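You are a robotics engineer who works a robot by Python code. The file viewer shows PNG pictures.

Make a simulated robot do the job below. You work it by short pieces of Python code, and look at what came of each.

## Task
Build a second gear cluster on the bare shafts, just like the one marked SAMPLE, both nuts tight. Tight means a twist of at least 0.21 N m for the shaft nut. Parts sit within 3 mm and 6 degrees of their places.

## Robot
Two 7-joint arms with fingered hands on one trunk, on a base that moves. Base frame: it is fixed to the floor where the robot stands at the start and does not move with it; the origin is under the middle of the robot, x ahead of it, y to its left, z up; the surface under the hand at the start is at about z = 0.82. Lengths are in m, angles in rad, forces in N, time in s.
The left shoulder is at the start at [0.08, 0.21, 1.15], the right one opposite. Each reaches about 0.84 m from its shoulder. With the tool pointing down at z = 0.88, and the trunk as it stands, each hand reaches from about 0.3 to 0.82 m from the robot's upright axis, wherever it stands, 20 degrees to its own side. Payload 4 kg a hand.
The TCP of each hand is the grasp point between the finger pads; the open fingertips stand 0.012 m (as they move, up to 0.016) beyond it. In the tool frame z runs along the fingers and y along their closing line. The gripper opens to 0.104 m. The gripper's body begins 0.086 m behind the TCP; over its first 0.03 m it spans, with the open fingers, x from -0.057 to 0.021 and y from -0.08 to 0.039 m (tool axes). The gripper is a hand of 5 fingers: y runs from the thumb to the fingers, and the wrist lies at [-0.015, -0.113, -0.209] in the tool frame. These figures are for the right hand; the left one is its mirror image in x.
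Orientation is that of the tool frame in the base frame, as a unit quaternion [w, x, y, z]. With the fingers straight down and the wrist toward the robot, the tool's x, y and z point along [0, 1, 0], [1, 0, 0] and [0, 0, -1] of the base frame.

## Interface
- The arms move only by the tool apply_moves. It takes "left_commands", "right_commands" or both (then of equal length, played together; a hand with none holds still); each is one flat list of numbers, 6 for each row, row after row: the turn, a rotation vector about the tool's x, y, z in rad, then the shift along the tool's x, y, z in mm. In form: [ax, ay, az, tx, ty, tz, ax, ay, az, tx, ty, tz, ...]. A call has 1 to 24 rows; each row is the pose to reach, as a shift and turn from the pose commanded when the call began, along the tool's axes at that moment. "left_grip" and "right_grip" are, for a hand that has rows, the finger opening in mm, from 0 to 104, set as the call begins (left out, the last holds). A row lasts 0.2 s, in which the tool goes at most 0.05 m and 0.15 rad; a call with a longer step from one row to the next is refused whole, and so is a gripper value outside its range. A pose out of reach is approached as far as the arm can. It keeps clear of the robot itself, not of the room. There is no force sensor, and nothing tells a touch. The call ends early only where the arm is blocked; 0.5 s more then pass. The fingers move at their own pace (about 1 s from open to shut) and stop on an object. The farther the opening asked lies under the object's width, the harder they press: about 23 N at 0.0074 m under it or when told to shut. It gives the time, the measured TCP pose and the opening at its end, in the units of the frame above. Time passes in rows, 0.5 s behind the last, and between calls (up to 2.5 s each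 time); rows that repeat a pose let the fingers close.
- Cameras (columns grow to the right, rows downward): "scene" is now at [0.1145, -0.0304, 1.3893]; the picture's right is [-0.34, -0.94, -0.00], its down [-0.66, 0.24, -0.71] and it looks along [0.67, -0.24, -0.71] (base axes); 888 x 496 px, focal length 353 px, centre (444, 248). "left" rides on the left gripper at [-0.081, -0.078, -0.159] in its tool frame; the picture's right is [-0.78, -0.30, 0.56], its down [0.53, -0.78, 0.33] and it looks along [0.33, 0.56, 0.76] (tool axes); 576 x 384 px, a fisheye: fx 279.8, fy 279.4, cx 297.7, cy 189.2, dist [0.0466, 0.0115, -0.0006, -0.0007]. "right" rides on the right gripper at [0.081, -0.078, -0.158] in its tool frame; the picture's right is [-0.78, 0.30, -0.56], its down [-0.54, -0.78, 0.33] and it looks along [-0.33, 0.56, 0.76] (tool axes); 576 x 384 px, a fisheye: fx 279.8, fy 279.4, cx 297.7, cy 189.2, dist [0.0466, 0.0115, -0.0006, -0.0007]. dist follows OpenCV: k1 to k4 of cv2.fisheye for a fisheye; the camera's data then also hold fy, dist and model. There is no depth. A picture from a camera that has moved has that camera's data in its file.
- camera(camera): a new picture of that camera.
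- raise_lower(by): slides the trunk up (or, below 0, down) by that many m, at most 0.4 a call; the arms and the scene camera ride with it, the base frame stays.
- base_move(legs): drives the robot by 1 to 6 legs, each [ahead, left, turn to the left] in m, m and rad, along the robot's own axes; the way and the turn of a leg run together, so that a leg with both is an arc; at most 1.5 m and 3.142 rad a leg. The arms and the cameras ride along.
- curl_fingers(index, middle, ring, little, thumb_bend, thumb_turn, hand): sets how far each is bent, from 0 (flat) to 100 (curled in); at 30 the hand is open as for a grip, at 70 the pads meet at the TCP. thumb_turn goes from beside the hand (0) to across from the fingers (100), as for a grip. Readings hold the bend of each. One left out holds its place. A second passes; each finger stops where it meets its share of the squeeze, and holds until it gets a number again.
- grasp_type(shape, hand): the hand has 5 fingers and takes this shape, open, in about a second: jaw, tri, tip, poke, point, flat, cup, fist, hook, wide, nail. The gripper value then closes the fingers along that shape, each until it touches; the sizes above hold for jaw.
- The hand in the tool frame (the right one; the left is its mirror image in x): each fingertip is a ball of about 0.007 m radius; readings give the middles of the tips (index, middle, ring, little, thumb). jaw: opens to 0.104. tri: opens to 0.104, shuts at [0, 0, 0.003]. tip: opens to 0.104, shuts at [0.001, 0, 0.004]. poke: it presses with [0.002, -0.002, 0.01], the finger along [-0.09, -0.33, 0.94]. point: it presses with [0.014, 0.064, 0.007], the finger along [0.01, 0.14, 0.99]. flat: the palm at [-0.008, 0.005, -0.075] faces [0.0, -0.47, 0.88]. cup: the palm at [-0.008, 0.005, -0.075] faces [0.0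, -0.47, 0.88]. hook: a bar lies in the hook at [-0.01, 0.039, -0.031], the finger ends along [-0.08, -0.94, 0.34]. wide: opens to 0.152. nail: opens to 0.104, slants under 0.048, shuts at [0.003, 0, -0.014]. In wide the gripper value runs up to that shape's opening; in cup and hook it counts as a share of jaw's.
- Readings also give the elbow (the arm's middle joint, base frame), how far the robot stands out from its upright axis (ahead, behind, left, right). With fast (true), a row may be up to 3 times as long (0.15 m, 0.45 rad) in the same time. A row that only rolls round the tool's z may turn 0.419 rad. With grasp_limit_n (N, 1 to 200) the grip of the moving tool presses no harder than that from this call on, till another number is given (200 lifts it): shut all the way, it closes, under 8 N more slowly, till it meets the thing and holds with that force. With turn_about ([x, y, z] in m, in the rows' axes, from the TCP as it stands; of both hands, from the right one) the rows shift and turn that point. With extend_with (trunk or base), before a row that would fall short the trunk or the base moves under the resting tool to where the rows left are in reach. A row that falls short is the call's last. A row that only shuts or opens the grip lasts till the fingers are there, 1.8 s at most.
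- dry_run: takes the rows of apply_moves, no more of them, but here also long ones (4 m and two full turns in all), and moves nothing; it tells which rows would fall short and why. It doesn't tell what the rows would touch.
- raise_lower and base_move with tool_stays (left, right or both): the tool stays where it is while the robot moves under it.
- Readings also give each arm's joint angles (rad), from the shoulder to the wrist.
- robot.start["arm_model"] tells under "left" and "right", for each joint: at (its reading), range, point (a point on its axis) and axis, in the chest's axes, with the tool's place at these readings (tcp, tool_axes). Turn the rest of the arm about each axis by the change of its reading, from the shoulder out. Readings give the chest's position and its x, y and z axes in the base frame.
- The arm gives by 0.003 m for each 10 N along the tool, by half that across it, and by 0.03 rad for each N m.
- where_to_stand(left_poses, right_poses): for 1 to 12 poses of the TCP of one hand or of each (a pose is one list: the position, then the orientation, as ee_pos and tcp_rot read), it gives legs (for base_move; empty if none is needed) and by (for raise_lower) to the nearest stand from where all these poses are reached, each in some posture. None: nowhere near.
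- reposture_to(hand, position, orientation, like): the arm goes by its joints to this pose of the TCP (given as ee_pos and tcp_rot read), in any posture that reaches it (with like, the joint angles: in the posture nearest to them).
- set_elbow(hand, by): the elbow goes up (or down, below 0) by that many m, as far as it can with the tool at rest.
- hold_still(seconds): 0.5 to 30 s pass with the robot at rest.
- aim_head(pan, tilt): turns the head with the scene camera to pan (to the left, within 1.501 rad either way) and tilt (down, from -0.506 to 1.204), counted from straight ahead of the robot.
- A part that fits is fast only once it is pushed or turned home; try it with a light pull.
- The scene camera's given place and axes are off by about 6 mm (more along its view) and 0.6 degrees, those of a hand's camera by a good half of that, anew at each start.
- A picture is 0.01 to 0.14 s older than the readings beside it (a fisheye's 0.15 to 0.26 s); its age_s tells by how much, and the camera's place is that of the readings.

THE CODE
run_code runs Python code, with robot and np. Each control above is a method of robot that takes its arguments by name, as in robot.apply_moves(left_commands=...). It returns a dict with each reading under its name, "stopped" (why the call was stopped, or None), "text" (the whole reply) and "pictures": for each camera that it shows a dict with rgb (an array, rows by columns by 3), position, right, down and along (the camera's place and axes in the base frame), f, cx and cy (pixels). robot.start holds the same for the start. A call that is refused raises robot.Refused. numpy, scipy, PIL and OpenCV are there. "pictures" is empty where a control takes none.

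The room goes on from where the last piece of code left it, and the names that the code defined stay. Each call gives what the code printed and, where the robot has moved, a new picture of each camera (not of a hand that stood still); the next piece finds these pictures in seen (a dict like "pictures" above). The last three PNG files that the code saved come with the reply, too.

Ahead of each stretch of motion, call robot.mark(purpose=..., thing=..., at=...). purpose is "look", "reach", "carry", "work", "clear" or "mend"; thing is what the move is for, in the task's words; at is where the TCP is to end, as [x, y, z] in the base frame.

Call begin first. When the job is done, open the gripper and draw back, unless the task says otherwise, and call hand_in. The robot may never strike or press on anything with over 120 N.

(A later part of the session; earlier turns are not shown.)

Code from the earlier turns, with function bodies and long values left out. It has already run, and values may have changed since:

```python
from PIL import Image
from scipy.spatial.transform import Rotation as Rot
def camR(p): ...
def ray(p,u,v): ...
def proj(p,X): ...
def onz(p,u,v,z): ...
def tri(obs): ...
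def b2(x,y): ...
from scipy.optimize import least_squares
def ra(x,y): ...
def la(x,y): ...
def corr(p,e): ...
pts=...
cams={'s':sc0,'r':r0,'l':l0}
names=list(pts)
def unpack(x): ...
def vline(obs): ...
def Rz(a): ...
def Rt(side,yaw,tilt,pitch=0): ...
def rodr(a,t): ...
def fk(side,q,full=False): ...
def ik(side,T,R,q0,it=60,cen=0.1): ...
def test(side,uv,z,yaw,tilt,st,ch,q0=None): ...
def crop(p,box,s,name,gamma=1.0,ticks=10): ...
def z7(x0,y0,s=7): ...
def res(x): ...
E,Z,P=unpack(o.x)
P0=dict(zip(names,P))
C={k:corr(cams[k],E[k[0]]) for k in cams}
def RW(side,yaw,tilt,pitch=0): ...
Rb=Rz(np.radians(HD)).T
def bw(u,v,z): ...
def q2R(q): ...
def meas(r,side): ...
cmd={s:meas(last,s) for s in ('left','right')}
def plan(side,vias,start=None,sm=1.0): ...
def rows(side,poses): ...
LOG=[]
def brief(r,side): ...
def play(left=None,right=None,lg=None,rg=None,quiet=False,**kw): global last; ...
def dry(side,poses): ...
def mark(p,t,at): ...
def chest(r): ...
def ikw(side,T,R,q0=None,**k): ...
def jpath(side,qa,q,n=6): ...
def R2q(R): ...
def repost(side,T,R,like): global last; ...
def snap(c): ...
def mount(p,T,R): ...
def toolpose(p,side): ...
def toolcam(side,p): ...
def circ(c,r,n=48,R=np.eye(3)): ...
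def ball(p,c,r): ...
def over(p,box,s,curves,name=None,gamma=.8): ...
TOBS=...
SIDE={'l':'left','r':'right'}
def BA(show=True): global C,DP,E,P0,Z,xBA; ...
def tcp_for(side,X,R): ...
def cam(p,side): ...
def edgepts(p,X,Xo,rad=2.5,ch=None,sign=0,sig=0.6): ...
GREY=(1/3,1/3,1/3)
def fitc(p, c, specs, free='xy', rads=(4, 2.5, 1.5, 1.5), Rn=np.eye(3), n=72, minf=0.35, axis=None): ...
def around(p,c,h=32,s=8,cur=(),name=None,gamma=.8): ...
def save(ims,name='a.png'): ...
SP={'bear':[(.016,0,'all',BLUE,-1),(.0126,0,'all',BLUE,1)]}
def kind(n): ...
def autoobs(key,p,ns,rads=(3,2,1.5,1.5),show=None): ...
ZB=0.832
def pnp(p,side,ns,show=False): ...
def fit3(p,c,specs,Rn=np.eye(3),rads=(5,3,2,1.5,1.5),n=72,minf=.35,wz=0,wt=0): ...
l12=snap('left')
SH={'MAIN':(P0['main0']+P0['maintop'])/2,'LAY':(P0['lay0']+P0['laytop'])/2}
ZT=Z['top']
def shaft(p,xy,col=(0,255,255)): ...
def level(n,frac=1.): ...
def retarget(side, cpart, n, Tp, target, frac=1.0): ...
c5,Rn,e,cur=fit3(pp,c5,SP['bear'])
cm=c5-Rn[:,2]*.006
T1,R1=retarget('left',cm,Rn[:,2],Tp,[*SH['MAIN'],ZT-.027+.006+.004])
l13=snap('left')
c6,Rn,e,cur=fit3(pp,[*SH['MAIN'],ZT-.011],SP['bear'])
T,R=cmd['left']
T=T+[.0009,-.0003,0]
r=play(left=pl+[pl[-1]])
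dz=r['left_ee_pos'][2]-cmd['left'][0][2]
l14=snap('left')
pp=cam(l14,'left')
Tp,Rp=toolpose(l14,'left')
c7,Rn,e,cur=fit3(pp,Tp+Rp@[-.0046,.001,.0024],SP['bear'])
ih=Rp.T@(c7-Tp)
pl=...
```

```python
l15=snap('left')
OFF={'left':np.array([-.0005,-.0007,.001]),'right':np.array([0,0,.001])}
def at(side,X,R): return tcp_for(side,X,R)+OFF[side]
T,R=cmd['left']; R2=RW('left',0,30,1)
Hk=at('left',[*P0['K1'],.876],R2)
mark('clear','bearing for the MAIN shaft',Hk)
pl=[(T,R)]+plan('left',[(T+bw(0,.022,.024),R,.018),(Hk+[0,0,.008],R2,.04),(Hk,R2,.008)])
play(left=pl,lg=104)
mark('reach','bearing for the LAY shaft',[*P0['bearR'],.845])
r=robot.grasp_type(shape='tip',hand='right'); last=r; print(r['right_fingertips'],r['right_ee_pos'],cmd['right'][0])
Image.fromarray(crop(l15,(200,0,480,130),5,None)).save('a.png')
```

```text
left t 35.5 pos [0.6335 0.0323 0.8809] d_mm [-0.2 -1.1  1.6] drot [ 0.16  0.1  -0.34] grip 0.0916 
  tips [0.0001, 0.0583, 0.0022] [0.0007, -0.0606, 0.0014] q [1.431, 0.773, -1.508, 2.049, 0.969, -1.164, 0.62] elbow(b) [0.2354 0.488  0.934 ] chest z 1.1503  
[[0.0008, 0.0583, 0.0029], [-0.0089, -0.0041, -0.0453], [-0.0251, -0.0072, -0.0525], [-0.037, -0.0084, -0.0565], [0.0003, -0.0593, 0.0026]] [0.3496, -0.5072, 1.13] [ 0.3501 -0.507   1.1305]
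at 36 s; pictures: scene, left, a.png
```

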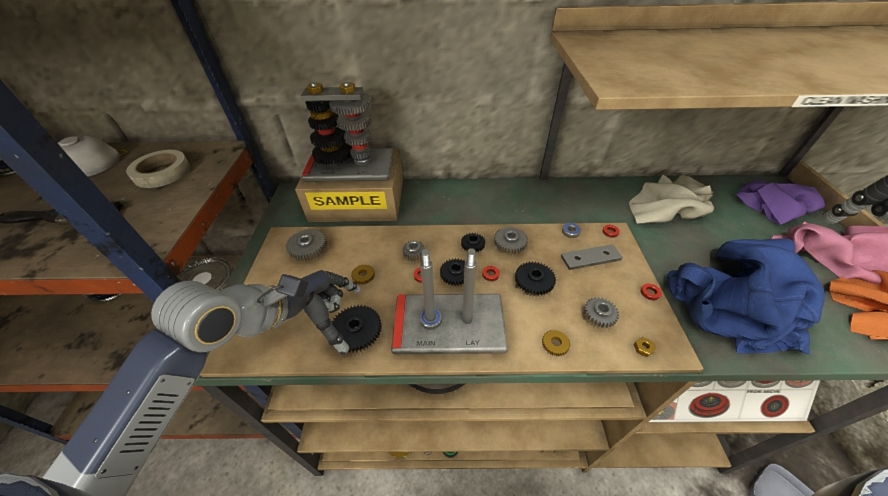

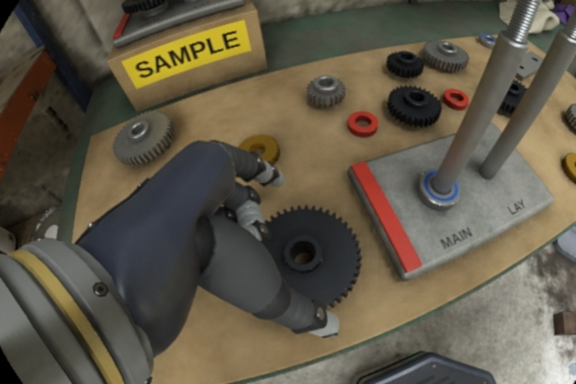

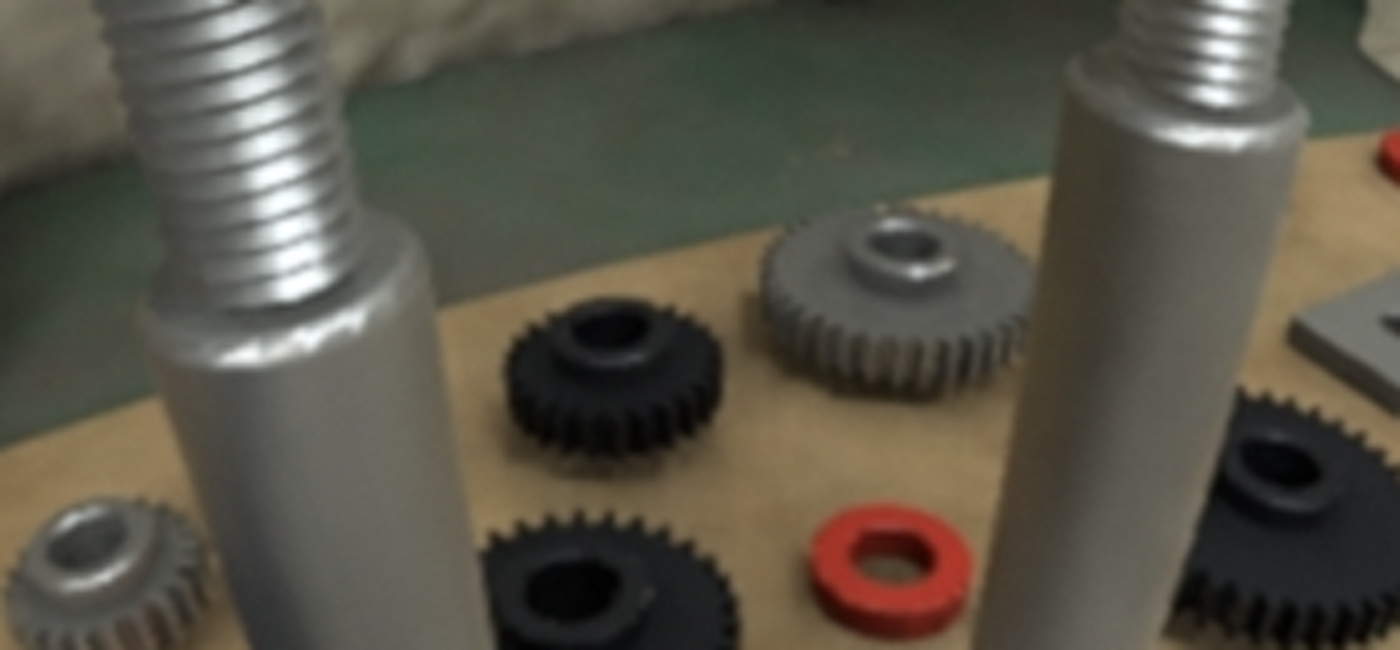

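```python
HT={n:(.027 if n[0] in 'KG' else .012 if n[:3] in('bea','nut') else .009) for n in names if kind(n) or n[0]=='G' or n[:3]=='nut'}
RAD={'K1':.0455,'K2':.041,'K3':.034,'K4':.028,'G1':.024,'G2':.029,'G3':.036,'G4':.042}
for n in HT: RAD.setdefault(n,{'bea':.02,'bra':.0228,'red':.0168,'nut':.016}.get(n[:3]))
ONB=set(HT)-{'bearL'}; STACK={'MAIN':[(.848,.860,.02)],'LAY':[]}
def hand_sph(side,w):
    y=w/2+.007
    s=np.array([[0,y,.003,.008],[.001,y+.006,-.015,.009],[.004,max(y*.6+.018,.035),-.04,.01],[.008,.03,-.08,.013],[0,-y,.003,.009],[0,-y-.006,-.02,.01],[0,-.03-y*.4,-.055,.013],[.004,-.03,-.095,.02],
      [-.013,.003,-.035,.008],[-.013,.03,-.034,.009],[-.029,0,-.042,.008],[-.029,.028,-.04,.009],[-.043,-.003,-.05,.008],[-.045,.02,-.05,.009],
      [0,.01,-.10,.022],[-.036,.01,-.10,.022],[-.017,-.025,-.125,.035],[-.015,-.071,-.153,.048],[-.015,-.113,-.209,.06],[.083,-.083,-.168,.028],[.05,-.095,-.18,.02]])
    if side=='left': s[:,0]*=-1
    return s
def dcyl(X,xy,z0,z1,r):
    a=np.linalg.norm(X[:,:2]-xy,axis=1)-r; b=np.maximum(z0-X[:,2],X[:,2]-z1); return np.where((a>0)&(b>0),np.hypot(a,b),np.maximum(a,b))
def dbox(X,lo,hi):
    Y=X@Rb.T; d=np.maximum(np.array(lo)-Y,Y-np.array(hi)); return np.linalg.norm(np.maximum(d,0),axis=1)+np.minimum(d.max(1),0)
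def body(side,T,R,w,q):
    s=hand_sph(side,w); X=T+s[:,:3]@R.T; c,Rc=chest(last); p=fk(side,q,True)[2]@Rc.T+c
    arm=np.array([p[3]+(p[5]-p[3])*a for a in np.linspace(0,.85,6)]+[p[1]+(p[3]-p[1])*a for a in (.4,.7)])
    return np.vstack([X,arm]),np.r_[s[:,3],[.058]*8]
def check(side,poses,w=.05,skip=(),other=None,q=None,show=True):
    o='left' if side=='right' else 'right'; best={}; mm=9; ee=0
    To,Ro=cmd[o] if other is None else other
    Xo,ro=body(o,To,Ro,.06,ikw(o,To,Ro,None,it=12,cen=0.0)[0])
    for i,(T,R) in enumerate(poses):
        q,e,m,p=ikw(side,T,R,q,it=12,cen=0.05); mm=min(mm,m); ee=max(ee,e); X,r=body(side,T,R,w,q)
        D={k:dcyl(X,SH[k],.84,ZT,.008) for k in SH}
        for k in STACK:
            if STACK[k] and k+'stack' not in skip: D[k+'stack']=np.min([dcyl(X,SH[k],*s) for s in STACK[k]],0)
        for n in ONB:
            if n not in skip: D[n]=dcyl(X,P0[n],.8,ZB+HT[n],RAD[n])
        D['base']=dbox(X,(.545,-.03,.8),(.66,.166,.848)); D['shelf']=dbox(X,(.77,-1.2,1.13),(1.1,-.14,1.25)); D['sample']=dbox(X,(.89,.18,.8),(1.05,.42,1.13))
        D['rack']=dbox(X,(.62,.56,0),(1.2,1.3,2)); D['bench']=np.r_[[1]*8,dbox(X[8:],(.49,-1,.7),(1.1,.51,ZB))]
        D['other']=(np.linalg.norm(X[:,None]-Xo[None],axis=2)-ro[None]).min(1)
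        for k,d in D.items():
            d=d-r; j=d.argmin()
            if d[j]<best.get(k,(9,))[0]: best[k]=(d[j],i,int(j))
    txt=', '.join('%s %.0f(r%d s%d)'%(k,v[0]*1000,v[1],v[2]) for k,v in sorted(best.items(),key=lambda kv:kv[1][0]) if v[0]<.03)
    if show: print(len(poses),'rows; ik err %.4f margin %.2f;'%(ee,mm),txt)
    return q
def ease(pl,k=1): return pl+[pl[-1]]*k
Rr=RW('right',-15,30,2); Hb=at('right',[*P0['bearR'],.866],Rr)
plr=plan('right',[(bw(.72,-.26,.93),RW('right',-12,25,2)),(Hb+[0,0,.012],Rr,.04),(Hb,Rr,.008)])
check('right',plr,.06); dry('right',plr)
```

```text
14 rows; ik err 0.0000 margin 0.05; bearR 20(r13 s4)
14 rows: every row is in reach
right fingertips at the last pose, as now bent (base frame): [[0.77, -0.505, 0.865], [0.702, -0.498, 0.905], [0.689, -0.511, 0.904], [0.68, -0.521, 0.905], [0.672, -0.439, 0.869]]
at 38 s; pictures: scene
```

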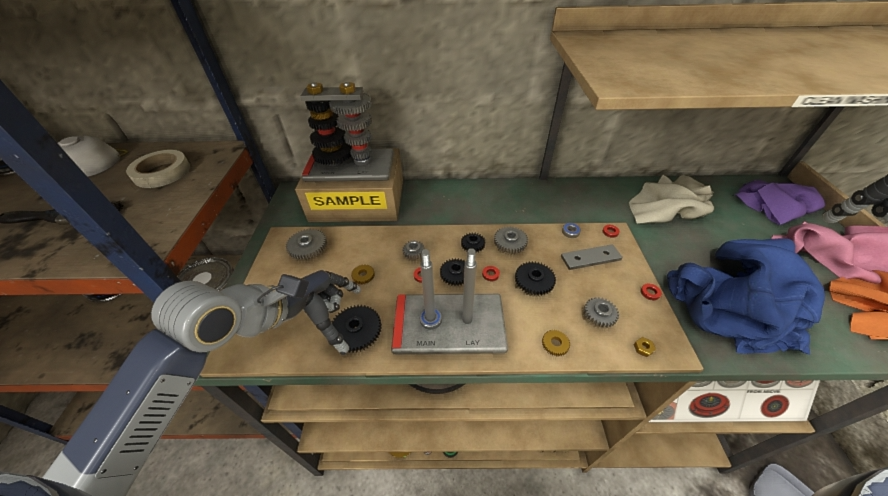

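```python
mark('reach','bearing for the LAY shaft',Hb-[0,0,.024])
play(right=ease(plr),rg=56)
```

```text
right t 42.2 pos [ 0.722  -0.473   0.8697] d_mm [-1.3  2.6  0.4] drot [-0.1   0.19 -0.08] grip 0.0541 
  tips [-0.0001, 0.0346, 0.0038] [-0.0003, -0.0369, 0.003] q [0.74, 1.054, -0.983, 0.998, 1.066, -0.967, 0.435] elbow(b) [ 0.4062 -0.3264  0.9927] chest z 1.151
at 42 s; pictures: scene, right
```

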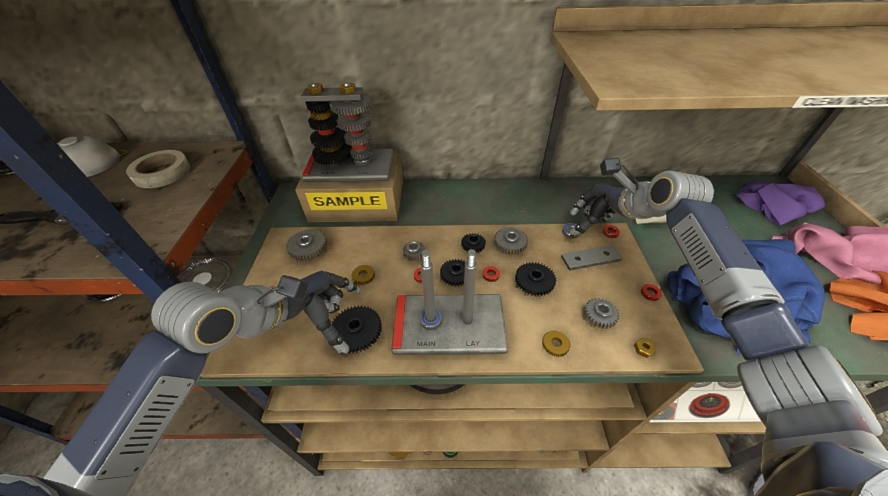

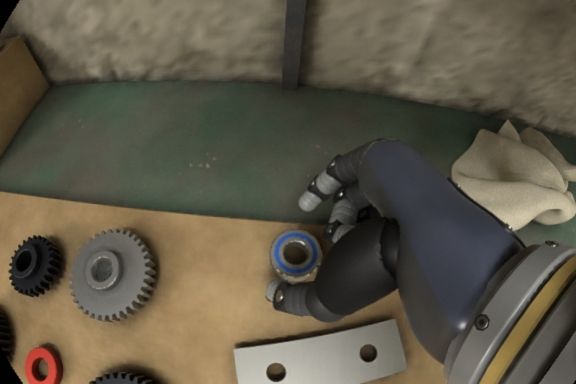

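```python
r2=snap('right'); l16=snap('left'); s9=snap('scene'); r2['rd']=last
pts['bearL'][1][:]=pts['bearL'][1]
im1=autoobs('r2',r2,['K2','K3','K4','red2','red3','bearR'],rads=(5,3,2,1.5))
im2=autoobs('l16',l16,['K1','K3','K4','red2','red3'],rads=(3,2,1.5))
save([im1,im2],'b.png'); crop(r2,(0,0,400,330),3.2,'a.png'); tc=toolcam('right',r2); ft=last['right_fingertips']
over(r2,(230,170,350,320),6,[(tc,ball(tc,ft[i],.007)) for i in (0,4)],'c.png');
```

```text
at 44 s; pictures: a.png, c.png
```

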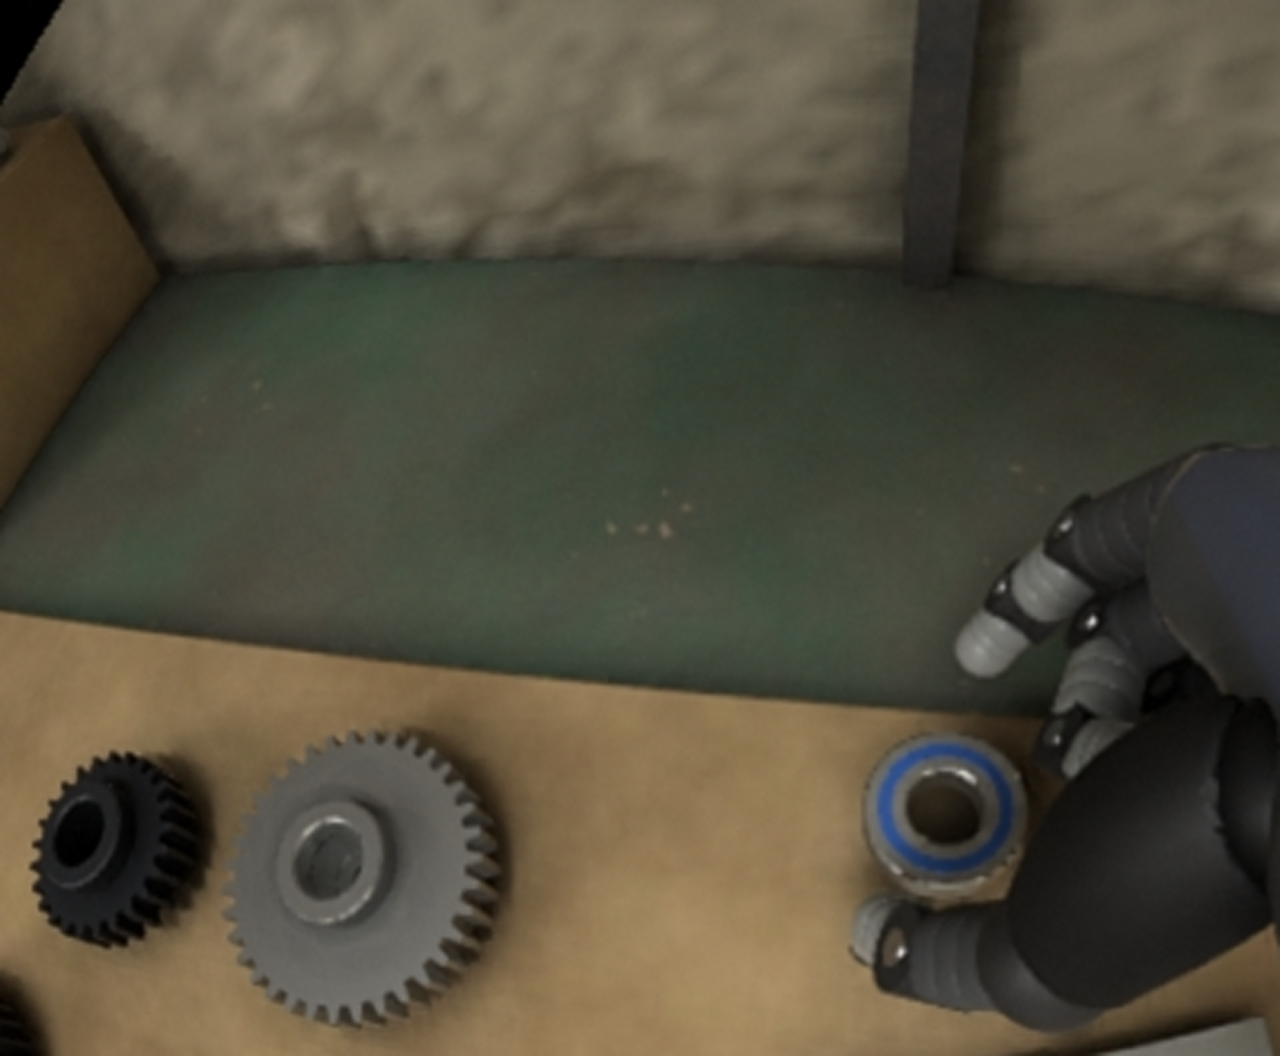

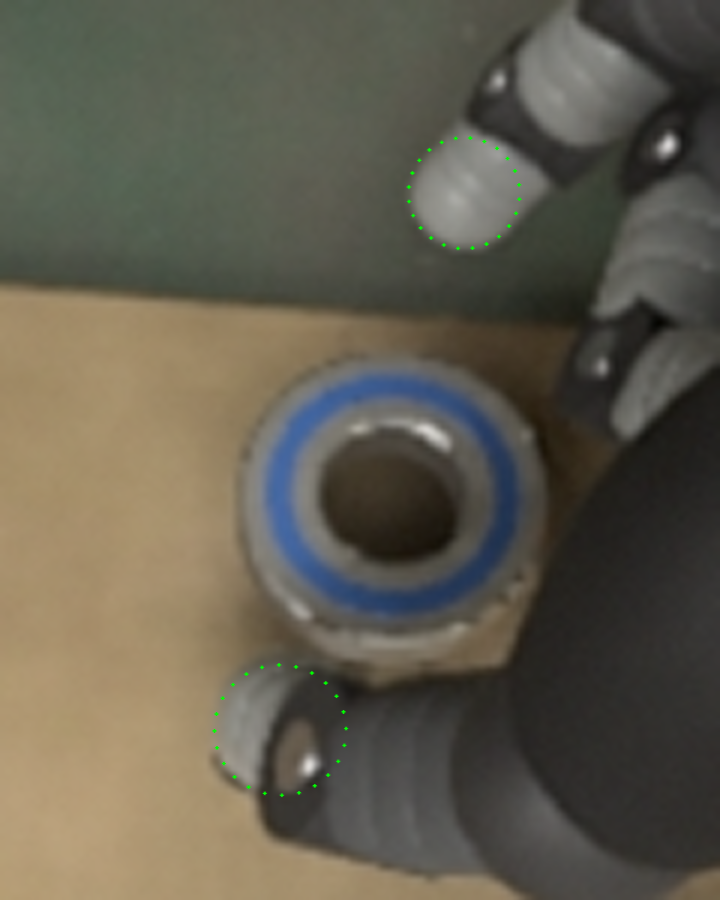

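```python
for n in ('K3','red3','K2'): pts[n][1][:]=[o for o in pts[n][1] if o[0]!='r2']
pts['G3'][1].append(('r2',z7(0,0,3.2)(331,861)))
pp=cam(r2,'right'); ims=[]
for n in ('h1','h2'):
    c,rs,e,cur=fitc(pp,[*P0[n],Z['br']],[(.0058,0,'all',GREY,1)],'xyr'); print(n,c,rs); pts[n][1].append(('r2',tuple(proj(pp,c)))); ims.append(around(pp,c,26,4,cur))
ft=last['right_fingertips']; TOBS.append(('r','r',np.array(ft[0]),z7(230,170,6)(465,197),.7))
BA(False)
for k in ('r2','l16'):
    print(k,DP[k],toolpose(corr(cams[k],DP[k]),SIDE[k[0]])[0],cmd[SIDE[k[0]]][0],[(n,np.round(proj(C[k],[*P0[n],Z[pts[n][0]]])-uv,1).tolist()) for n in names for c,uv in pts[n][1] if c==k])
SH={'MAIN':(P0['main0']+P0['maintop'])/2,'LAY':(P0['lay0']+P0['laytop'])/2}; ZT=Z['top']; print(SH,P0['bearR'],P0['K1'])
Image.fromarray(np.vstack([np.hstack([im1]+ims[:1]),np.hstack([im2]+ims)])).save('a.png')
```

```text
h1 [ 0.6425 -0.437   0.8419] [0.0065]
h2 [ 0.6349 -0.5016  0.8419] [0.0064]
rms 1.0098232009180743
{'s': array([-0.0012,  0.0005, -0.0154, -0.0086, -0.0071,  0.0148]), 'r': array([-0.0008, -0.0013,  0.0013, -0.0059, -0.002 ,  0.0021]), 'l': array([ 0.002 , -0.0007, -0.0012, -0.001 ,  0.0068,  0.0032])}
sd [0.0012 0.0011 0.001  0.0019 0.0019 0.0015 0.0005 0.0005 0.0008 0.0019 0.0018 0.0015 0.0004 0.0005 0.0007 0.0014 0.0015 0.0013]
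{'b': 0.83, 'base': 0.8476, 'bear': 0.8428, 'br': 0.8413, 'brass': 0.84, 'hub': 0.8584, 'nut': 0.843, 'red': 0.8398, 'top': 1.027} [0.0011 0.0009 0.0009 0.0009 0.0009 0.0008 0.0011 0.0009 0.0008]
tips [[-0.2, -1.3], [-0.2, 0.4], [-0.4, 0.8], [0.4, -0.7], [-0.2, 0.1], [0.4, 0.9], [2.3, 0.1], [-0.4, -0.5]]
r2 [-0.0006 -0.001  -0.      0.0002  0.0019  0.0018] [ 0.723  -0.4728  0.8676] [ 0.7233 -0.4756  0.8693] [('bearR', [-0.1, 0.2]), ('red2', [0.0, 0.2]), ('K4', [3.2, -0.1]), ('G3', [-1.1, -0.4]), ('h1', [0.1, 0.1]), ('h2', [0.1, 0.0])]
l16 [-0.0008 -0.      0.0003 -0.0018 -0.0015 -0.0008] [0.6343 0.0344 0.8799] [0.6337 0.0334 0.8793] [('red2', [0.3, -0.0]), ('red3', [0.2, 0.0]), ('K1', [-0.0, 0.0]), ('K3', [-0.2, -0.7]), ('K4', [-0.5, 1.3])]
{'MAIN': array([ 0.6001, -0.0988]), 'LAY': array([ 0.5787, -0.1614])} [ 0.7232 -0.4742] [0.6321 0.0325]
at 44 s; pictures: a.png
```

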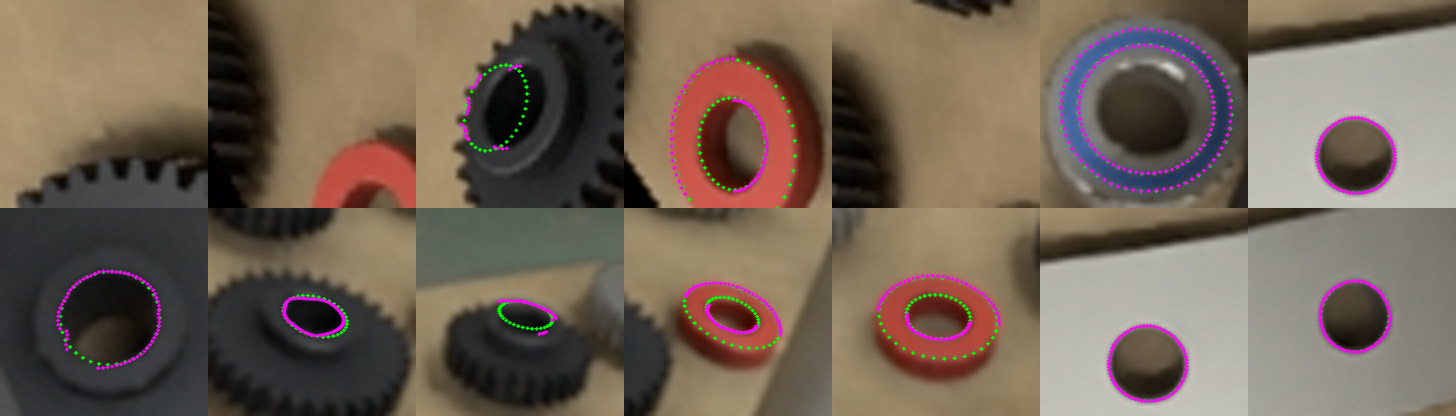

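```python
pts['K4'][1][:]=[o for o in pts['K4'][1] if o[0] not in('r2','l16')]+[('r2',z7(0,0,3.2)(78,830))]
BA(False)
SH={'MAIN':(P0['main0']+P0['maintop'])/2,'LAY':(P0['lay0']+P0['laytop'])/2}; ZT=Z['top']; ZB=Z['bear']-.0115
Tp,Rp=toolpose(corr(r2,DP['r2']),'right'); OFF['right']=cmd['right'][0]-Tp; print(OFF,ZB)
R=RW('right',-15,30,2.5); G=at('right',[*P0['bearR'],Z['bear']-.0015],R); print(G,G-OFF['right'])
def grab(side,G,R,thing,lim=200,wait=1):
    mark('reach',thing,G); T=cmd[side][0]
    play(**{side:plan(side,[(G+[0,0,min(.008,(T[2]-G[2])/2)],R,.016),(G,R,.007)])})
    r=play(**{side:[cmd[side]]*wait,side[0]+'g':0},grasp_limit_n=lim)
    ft=np.array(r[side+'_fingertips']); gap=np.linalg.norm(ft[0]-ft[4]); print('tip distance',gap); return gap
gap=grab('right',G,R,'bearing for the LAY shaft',wait=2)
r3=snap('right')
if .042<gap<.05:
    ONB.discard('bearR'); R2=RW('right',0,30,2.5)
    H=np.r_[SH['LAY'],ZT+.019]-R2@[.003,.001,.0024]+OFF['right']
    pl=plan('right',[(G+[0,0,.012],R,.008),(G+bw(-.01,.01,.05),R,.025),((G*.25+H*.75)*[1,1,0]+[0,0,H[2]+.012],R2),(H+[0,0,.008],R2,.03),(H,R2,.008)])
    check('right',pl,.035); mark('carry','bearing for the LAY shaft',H-[0,0,.186]); play(right=ease(pl))
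```

```text
rms 0.8390357392573778
{'s': array([-0.0011,  0.0007, -0.0153, -0.0083, -0.0071,  0.0148]), 'r': array([-0.0006, -0.0012,  0.0013, -0.0052, -0.003 ,  0.002 ]), 'l': array([ 0.002 , -0.0006, -0.0012, -0.0004,  0.0069,  0.0033])}
sd [0.0012 0.0011 0.001  0.0019 0.0018 0.0015 0.0004 0.0005 0.0008 0.0019 0.0018 0.0015 0.0004 0.0005 0.0007 0.0014 0.0015 0.0013]
{'b': 0.8299, 'base': 0.8475, 'bear': 0.8429, 'br': 0.8414, 'brass': 0.8399, 'hub': 0.8582, 'nut': 0.8428, 'red': 0.84, 'top': 1.027} [0.0011 0.0009 0.0009 0.0009 0.0009 0.0008 0.0011 0.0009 0.0008]
tips [[-0.1, -1.3], [-0.1, 0.4], [-0.3, 0.8], [0.3, -0.7], [-0.2, 0.1], [0.4, 0.9], [2.3, 0.1], [-0.3, -0.4]]
{'left': array([-0.0005, -0.0007,  0.001 ]), 'right': array([ 0.0004, -0.0029,  0.0013])} 0.8313677391893907
[ 0.7237 -0.4794  0.845 ] [ 0.7234 -0.4765  0.8437]
right t 45.4 pos [ 0.7222 -0.4774  0.8444] d_mm [-1.5  2.  -0.6] drot [0.11 0.03 0.04] grip 0.0541 
  tips [-0.0001, 0.0346, 0.0038] [-0.0003, -0.0369, 0.003] q [0.724, 1.026, -0.974, 0.939, 1.08, -0.93, 0.379] elbow(b) [ 0.4043 -0.3183  0.9838] chest z 1.151  
right t 47.5 pos [ 0.7223 -0.4777  0.8444] d_mm [-1.4  1.7 -0.6] drot [ 0.04 -0.01 -0.08] grip 0.0342 
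  tips [0.0021, 0.0253, 0.0037] [0.0, -0.0202, 0.0025] q [0.724, 1.028, -0.974, 0.939, 1.08, -0.93, 0.379] elbow(b) [ 0.4043 -0.3183  0.9838] chest z 1.1509  
tip distance 0.0455642403645666
15 rows; ik err 0.0000 margin 0.46; shelf 16(r3 s19), LAY 16(r14 s0), red4 20(r0 s13), bench 27(r0 s11)
right t 51.2 pos [ 0.5761 -0.1648  1.049 ] d_mm [-0.8  2.8  1.1] drot [ 0.18  0.35 -0.05] grip 0.0 
  tips [0.0014, 0.0051, 0.0038] [-0.0027, -0.0024, 0.0017] q [0.634, 1.25, -0.991, 2.044, 1.059, -1.576, 1.33] elbow(b) [ 0.4475 -0.3205  1.0439] chest z 1.1507
at 51 s; pictures: scene, right
```

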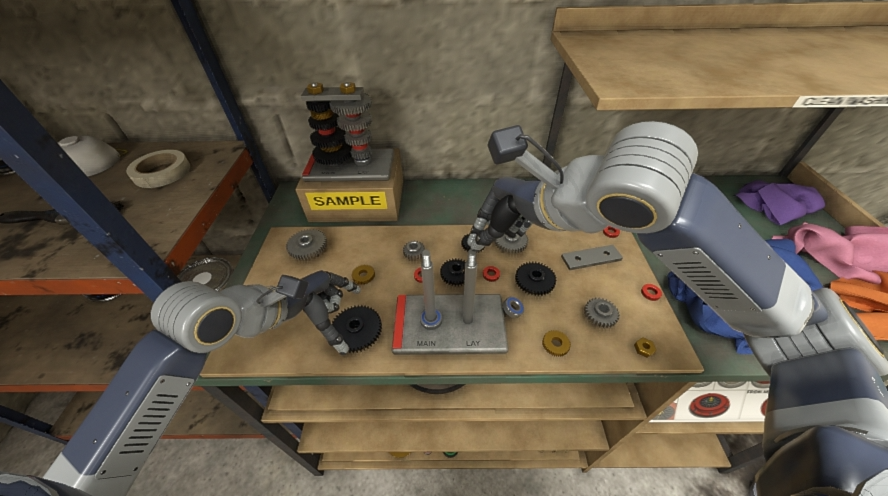

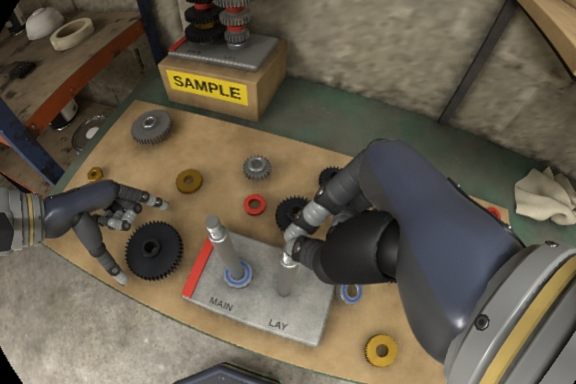

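```python
r4=snap('right'); s10=snap('scene')
pp=cam(r3,'right'); Tp,Rp=toolpose(r3,'right')
c8,Rn,e,cur=fit3(pp,[*P0['bearR'],Z['bear']],SP['bear']); print(c8,Rb@Rn[:,2],e,'in tool',Rp.T@(c8-Tp))
ft=LOG[-2]['right_fingertips']; tc=toolcam('right',r3)
for i in (0,4): print(Rb@Rz(np.radians(15))@(Tp+Rp@ft[i]-c8))
save([around(pp,c8,50,6,cur[:2]+[(tc,ball(tc,ft[i],.007),(255,255,0)) for i in (0,4)]),crop(s10,(485,280,545,340),10,None,.7),crop(r4,(322,262,382,322),10,None,.7)])
```

```text
[ 0.7279 -0.4773  0.8439] [-0.0047 -0.0143  0.9999] 0.0816809725323809 in tool [0.0013 0.0031 0.002 ]
[ 0.0222  0.0016 -0.0021]
[-0.0233 -0.0009 -0.0001]
at 53 s; pictures: a.png
```

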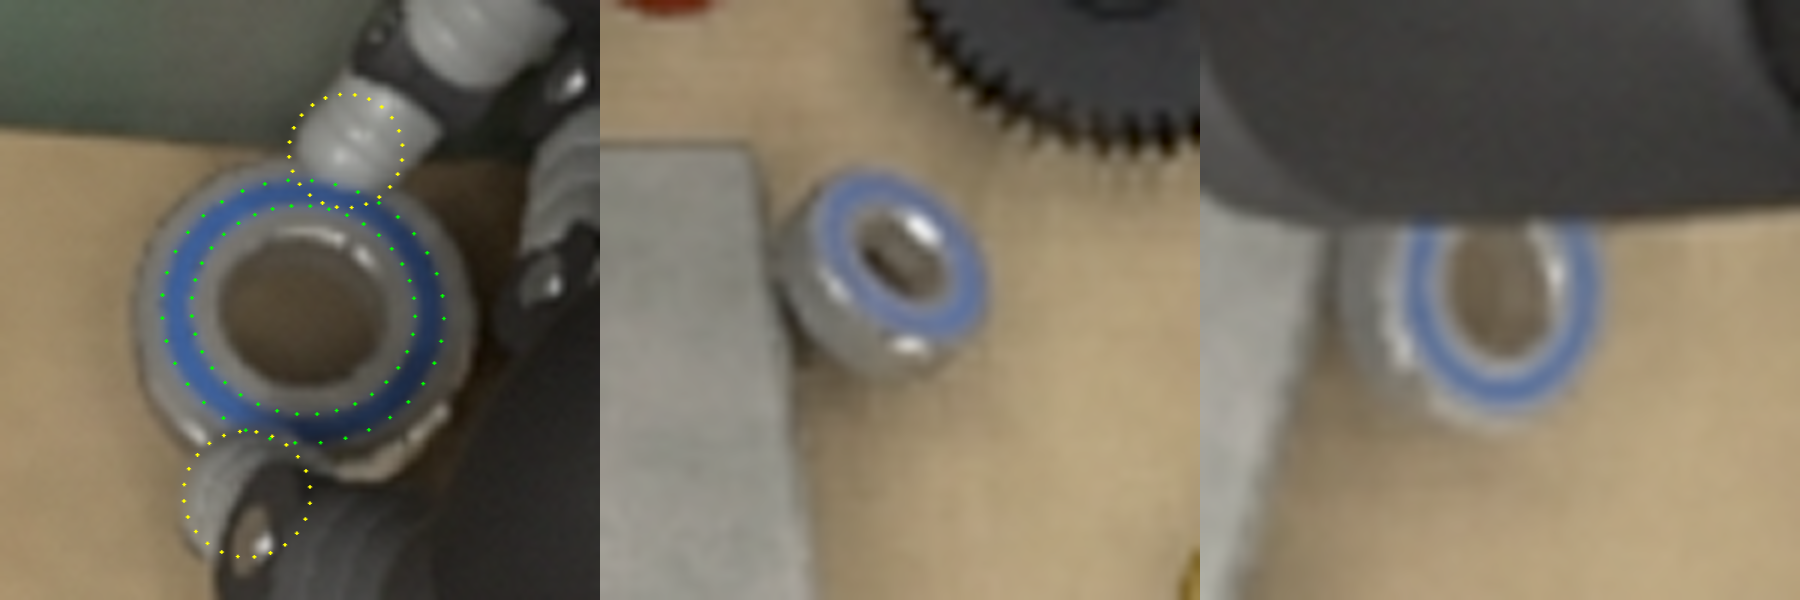

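```python
def fitm(ps,c,specs,Rn=np.eye(3),rads=(4,3,2,1.5,1.5),n=72,minf=.35):
    c=np.array(c,float)
    for rad in rads:
        ob=[]
        for p in ps:
          for sp in specs:
            r_,dz,part,ch,sg=sp; cc=c+Rn[:,2]*dz; X=circ(cc,r_,n,Rn); sc_=min(1,np.linalg.norm(proj(p,X[0])-proj(p,cc))/r_/1100)
            e,nn,w=edgepts(p,X,circ(cc,r_+.001,n,Rn),max(1.25,round(rad*sc_*4)/4),ch,sg)
            f=((X-cc)*(p['position']-X)).sum(1); m=np.ones(n,bool) if part=='all' else (f<0 if part=='far' else f>0)
            if m.any(): m&=w>max(2,minf*np.percentile(w[m],75))
            ob.append((p,sp,m,e,nn))
        un=lambda x:(c+x[:3],Rn@Rot.from_rotvec([x[3]*20,x[4]*20,0]).as_matrix())
        def f(x):
            c2,R2=un(x); return np.concatenate([((proj(p,circ(c2+R2[:,2]*s[1],s[0],n,R2))-e)*nn).sum(1)[m] for p,s,m,e,nn in ob]+[x*20])
        o=least_squares(f,np.zeros(5),x_scale=1e-3,loss='cauchy',f_scale=.3*rad/1.5); c,Rn=un(o.x)
    return c,Rn,float(np.median(np.abs(o.fun)))
pr,(Tp,Rp)=pnp(r4,'right',['red3','brassL','brassR','K1'],True); print(cmd['right'][0]-Tp)
ps,_=None,None
def scam(p): return corr(p,E['s']+DP['s2'])
Cs=scam(s10)
X,e=tri([(Cs,*z7(485,280,10)(302,255)),(pr,*z7(322,262,10)(302,275))]); print(X,Rb@X,e)
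Rn=Rb.T@Rot.from_rotvec([np.radians(35),0,0]).as_matrix()
cb,Rn,e=fitm([Cs,pr],X,SP['bear'],Rn); print(cb,Rb@cb,Rb@Rn[:,2],e)
cur=lambda p:[(p,circ(cb+Rn[:,2]*h,r_,30,Rn)) for h,r_ in ((0,.0164),(0,.013),(-.012,.02))]
save([around(Cs,cb,25,10,cur(Cs)),around(pr,cb,25,10,cur(pr))])
for uv in ((148,148),(215,590)): print(Rb@onz(Cs,*z7(485,280,10)(*uv),Z['base']))
```

```text
pnp [-0.002  -0.0001 -0.0002 -0.0004 -0.0009  0.0017] [ 0.   0.3 -0.1 -0.  -0.   0.   0.  -0.3]
[-0.0002 -0.0037  0.0003]
[ 0.5782 -0.2556  0.8476] [ 0.63   -0.0524  0.8476] [array([-0.3,  0. ]), array([0.4, 0.1])]
[ 0.5768 -0.2535  0.8491] [ 0.628  -0.0508  0.8491] [-0.0031 -0.4541  0.891 ] 0.12078790656245172
[ 0.6549 -0.0272  0.8475]
[ 0.5613 -0.0284  0.8475]
at 53 s; pictures: a.png
```

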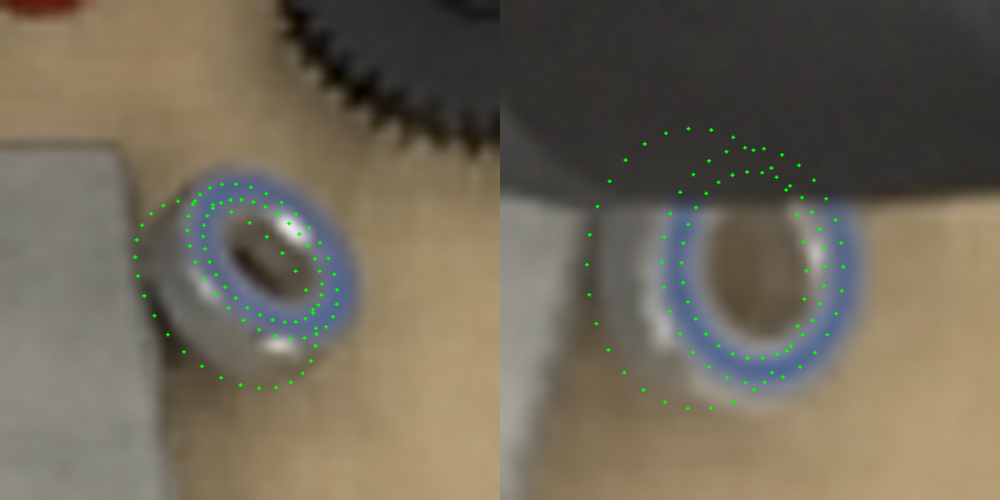

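```python
nb=Rb.T@np.array([0,-np.sin(np.radians(24)),np.cos(np.radians(24))]); cm=bw(.6295,-.052,.8495)-nb*.006
Lp=level(nb).T
for yaw in (0,-10,-20):
  for tl in (15,20,25):
    R=Lp@RW('right',yaw,tl); print(yaw,tl,end=' '); check('right',[(at('right',cm,R),R)]*3,.055)
```

```text
0 15 3 rows; ik err 0.0000 margin 0.57; K2 -7(r0 s11), base 14(r0 s4), bench 18(r0 s13)
0 20 3 rows; ik err 0.0000 margin 0.52; K2 -12(r0 s11), bench 11(r0 s13), base 14(r0 s4), G2 28(r0 s15)
0 25 3 rows; ik err 0.0000 margin 0.48; K2 -14(r0 s11), bench 5(r0 s13), base 14(r0 s4), G2 20(r0 s15), brassR 29(r0 s5)
-10 15 3 rows; ik err 0.0000 margin 0.58; K2 -9(r0 s1), base 8(r0 s4), bench 16(r0 s13)
-10 20 3 rows; ik err 0.0000 margin 0.50; K2 -10(r0 s1), base 8(r0 s4), bench 10(r0 s13), G2 25(r0 s15)
-10 25 3 rows; ik err 0.0000 margin 0.43; K2 -10(r0 s1), bench 4(r0 s13), base 8(r0 s4), G2 16(r0 s15), brassR 30(r0 s12)
-20 15 3 rows; ik err 0.0000 margin 0.62; K2 -12(r0 s1), base 3(r0 s4), bench 16(r0 s13), brassR 27(r0 s12)
-20 20 3 rows; ik err 0.0000 margin 0.53; K2 -12(r0 s1), base 3(r0 s4), bench 10(r0 s13), brassR 23(r0 s12), G2 25(r0 s15)
-20 25 3 rows; ik err 0.0000 margin 0.41; K2 -13(r0 s1), base 3(r0 s4), bench 4(r0 s13), G2 16(r0 s15), brassR 20(r0 s12)
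at 53 s; pictures: none, as the robot has not moved
```

```python
import inspect
_dc=dcyl
def dpart(X,n):
    if n[0] in 'KG': return np.minimum(dcyl(X,P0[n],.8,ZB+.0195,RAD[n]),dcyl(X,P0[n],.8,ZB+.027,.0145))
    return dcyl(X,P0[n],.8,ZB+HT[n],RAD[n])
def check(side,poses,w=.05,skip=(),other=None,q=None,show=True):
    o='left' if side=='right' else 'right'; best={}; mm=9; ee=0
    To,Ro=cmd[o] if other is None else other
    Xo,ro=body(o,To,Ro,.06,ikw(o,To,Ro,None,it=12,cen=0.0)[0])
    for i,(T,R) in enumerate(poses):
        q,e,m,p=ikw(side,T,R,q,it=12 if i else 30,cen=0.05); mm=min(mm,m); ee=max(ee,e); X,r=body(side,T-OFF[side],R,w,q)
        D={k:dcyl(X,SH[k],.84,ZT,.008) for k in SH}
        for k in STACK:
            if STACK[k] and k+'stack' not in skip: D[k+'stack']=np.min([dcyl(X,SH[k],*s) for s in STACK[k]],0)
        for n in ONB:
            if n not in skip: D[n]=dpart(X,n)
        D['base']=dbox(X,(.553,-.029,.8),(.657,.166,.848)); D['shelf']=dbox(X,(.77,-1.2,1.13),(1.1,-.14,1.25)); D['sample']=dbox(X,(.89,.18,.8),(1.05,.42,1.13))
        D['rack']=dbox(X,(.62,.56,0),(1.2,1.3,2)); D['bench']=np.r_[[1]*8,dbox(X[8:],(.49,-1,.7),(1.1,.51,ZB))]
        D['other']=(np.linalg.norm(X[:,None]-Xo[None],axis=2)-ro[None]).min(1)
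        for k,d in D.items():
            d=d-r; j=d.argmin()
            if d[j]<best.get(k,(9,))[0]: best[k]=(d[j],i,int(j))
    txt=', '.join('%s %.0f(r%d s%d)'%(k,v[0]*1000,v[1],v[2]) for k,v in sorted(best.items(),key=lambda kv:kv[1][0]) if v[0]<.025)
    if show: print(len(poses),'rows; ik err %.4f margin %.2f;'%(ee,mm),txt)
    return q
print(Rb[:2,:2]@P0['K2'])
for yaw in (10,0,-10):
  for tl in (0,5,10,15):
    R=Lp@RW('right',yaw,tl); print(yaw,tl,end=' '); check('right',[(at('right',cm,R),R)],.05)
```

```text
[ 0.6961 -0.1023]
10 0 1 rows; ik err 0.0000 margin 0.68; base 9(r0 s0), K2 13(r0 s1)
10 5 1 rows; ik err 0.0000 margin 0.65; base 9(r0 s0), K2 10(r0 s11)
10 10 1 rows; ik err 0.0000 margin 0.62; K2 4(r0 s13), base 9(r0 s0), bench 24(r0 s13)
10 15 1 rows; ik err 0.0000 margin 0.59; K2 -1(r0 s13), base 9(r0 s0), bench 18(r0 s13)
0 0 1 rows; ik err 0.0000 margin 0.65; K2 7(r0 s1), base 12(r0 s4)
0 5 1 rows; ik err 0.0000 margin 0.67; K2 5(r0 s1), base 12(r0 s4)
0 10 1 rows; ik err 0.0000 margin 0.62; K2 3(r0 s11), base 12(r0 s4), bench 22(r0 s13)
0 15 1 rows; ik err 0.0000 margin 0.57; K2 -1(r0 s11), base 12(r0 s4), bench 16(r0 s13)
-10 0 1 rows; ik err 0.0000 margin 0.64; K2 1(r0 s1), base 7(r0 s4)
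-10 5 1 rows; ik err 0.0000 margin 0.64; K2 0(r0 s1), base 7(r0 s4)
-10 10 1 rows; ik err 0.0000 margin 0.65; K2 -1(r0 s1), base 7(r0 s4), bench 21(r0 s11)
-10 15 1 rows; ik err 0.0000 margin 0.58; K2 -2(r0 s1), base 7(r0 s4), bench 15(r0 s13)
at 53 s; pictures: none, as the robot has not moved
```

```python
OFF['right']=np.array([0.0001,-0.0033,0.0009])
Rg=Lp@RW('right',6,3); G=at('right',cm,Rg); T,R=cmd['right']
up=-Rg[:,2]*.5+np.array([0,0,.5])
pl=plan('right',[(T+bw(.01,-.06,-.005),Rg),(G+up*.04,Rg),(G+up*.028,Rg,.008)])
check('right',pl,.054); mark('mend','bearing for the LAY shaft',G); play(right=ease(pl),rg=54)
```

```text
8 rows; ik err 0.0000 margin 0.50; K2 19(r7 s0)
right t 55.1 pos [ 0.5754 -0.263   0.874 ] d_mm [-2.1  1.2  0.1] drot [-0.11 -0.2   0.21] grip 0.0543 
  tips [-0.0007, 0.0342, 0.0036] [0.0002, -0.035, 0.0025] q [1.162, 0.721, -1.386, 1.932, 0.85, -1.145, 0.572] elbow(b) [ 0.2865 -0.3291  0.9218] chest z 1.1504
at 55 s; pictures: scene, right
```

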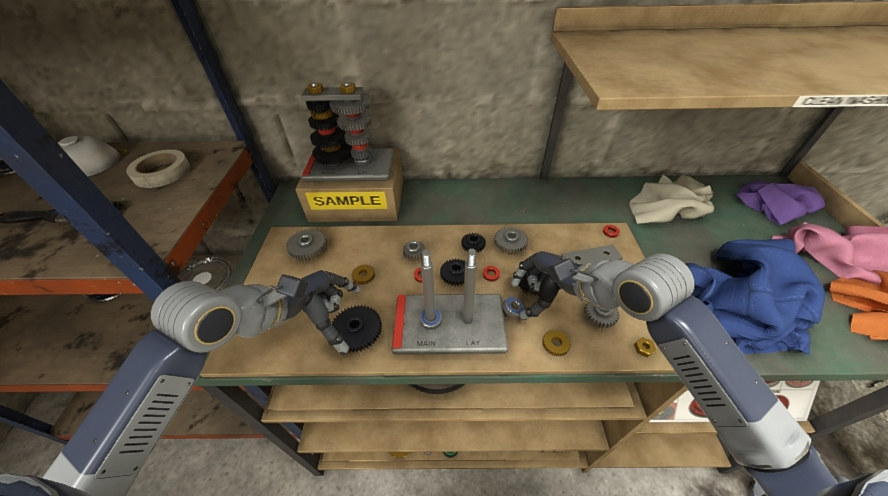

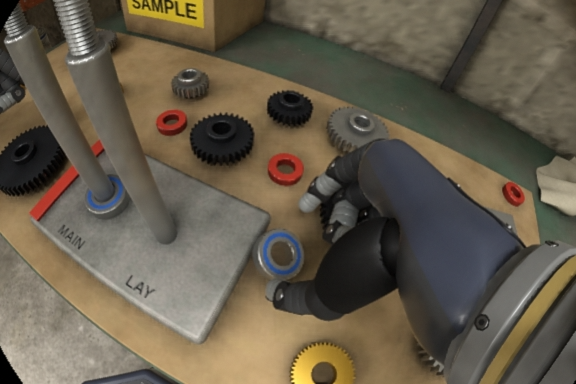

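```python
r5=snap('right'); pr,(Tp,Rp)=pnp(r5,'right',['red3','red2','brassL','brassR','K1'],True); print(cmd['right'][0]-Tp)
cb,Rn,e,cur=fit3(pr,cm+nb*.006,SP['bear'],Lp); print(Rb@cb,Rb@Rn[:,2],e,Rb@(cm+nb*.006))
around(pr,cb,60,6,cur+[(pr,circ(cb-Rn[:,2]*.0115,.02,40,Rn))],'a.png');
```

```text
pnp [-0.002   0.0001  0.0012 -0.0012 -0.0005  0.0041] [-0.   0.3 -0.1  0.   0.1 -0.  -0.  -0.4]
[ 0.0018 -0.0033  0.0008]
[ 0.6277 -0.0519  0.8495] [ 0.0002 -0.4198  0.9076] 0.08709791507642144 [ 0.6295 -0.052   0.8495]
at 57 s; pictures: a.png
```

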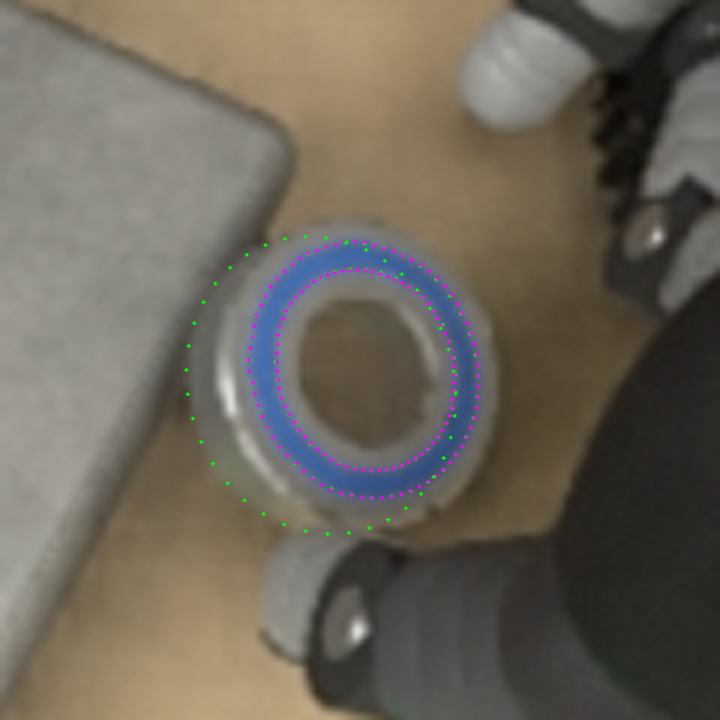

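```python
OFF['right']=np.array([0.0015,-0.0033,0.0008])
cm=cb-Rn[:,2]*.006; Rg=level(Rn[:,2]).T@RW('right',6,3); G=at('right',cm,Rg)
mark('mend','bearing for the LAY shaft',G)
play(right=plan('right',[(G+up*.008,Rg,.016),(G,Rg,.007)]))
play(right=[cmd['right']]*2,rg=0,grasp_limit_n=8)
r6=snap('right')
def tipd(side): ft=np.array(last[side+'_fingertips']); return np.linalg.norm(ft[0]-ft[4])
print(tipd('right'))
if .043<tipd('right')<.056:
    play(right=plan('right',[(G+bw(0,-.004,.008),Rg,.008),(G+bw(0,-.004,.03),Rg,.016)])); print(tipd('right'))
r7=snap('right'); ims=[]
for x in (r6,r7):
    tc=toolcam('right',x); c,Rn2,e,cur=fit3(tc,Rg.T@(cb-G+OFF['right']),SP['bear'],Rg.T@Rn); print(c,Rn2[:,2],e); ims.append(around(tc,c,50,5,cur[:2]))
save(ims)
```

```text
right t 58.2 pos [ 0.5772 -0.2546  0.8486] d_mm [-2.   2.8  1.3] drot [ 0.28 -0.09  0.22] grip 0.0543 
  tips [-0.0007, 0.0342, 0.0036] [0.0002, -0.035, 0.0025] q [1.197, 0.649, -1.443, 1.894, 0.815, -1.086, 0.524] elbow(b) [ 0.2793 -0.3155  0.912 ] chest z 1.1504  
right t 59.7 pos [ 0.5768 -0.2543  0.8479] d_mm [-2.4  3.1  0.6] drot [ 0.28 -0.09  0.22] grip 0.0348 
  tips [-0.0004, 0.0232, 0.0038] [0.0006, -0.0255, 0.0035] q [1.197, 0.648, -1.445, 1.894, 0.813, -1.084, 0.524] elbow(b) [ 0.2745 -0.3134  0.912 ] chest z 1.1504  
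0.048711189679579776
right t 61.4 pos [ 0.576  -0.2602  0.8772] d_mm [-1.9  1.  -0.1] drot [ 0.28 -0.09  0.22] grip 0.0344 
  tips [0.0007, 0.0235, 0.0045] [0.0006, -0.0255, 0.0035] q [1.157, 0.728, -1.379, 1.932, 0.869, -1.141, 0.581] elbow(b) [ 0.2896 -0.3278  0.9223] chest z 1.1502  
0.04901030503883852
[ 0.0002 -0.001  -0.0034] [ 0.064   0.0023 -0.9979] 0.06651344168928812
[ 0.0006 -0.0008 -0.0033] [ 0.0575  0.0086 -0.9983] 0.07008591919083484
at 61 s; pictures: scene, right, a.png
```

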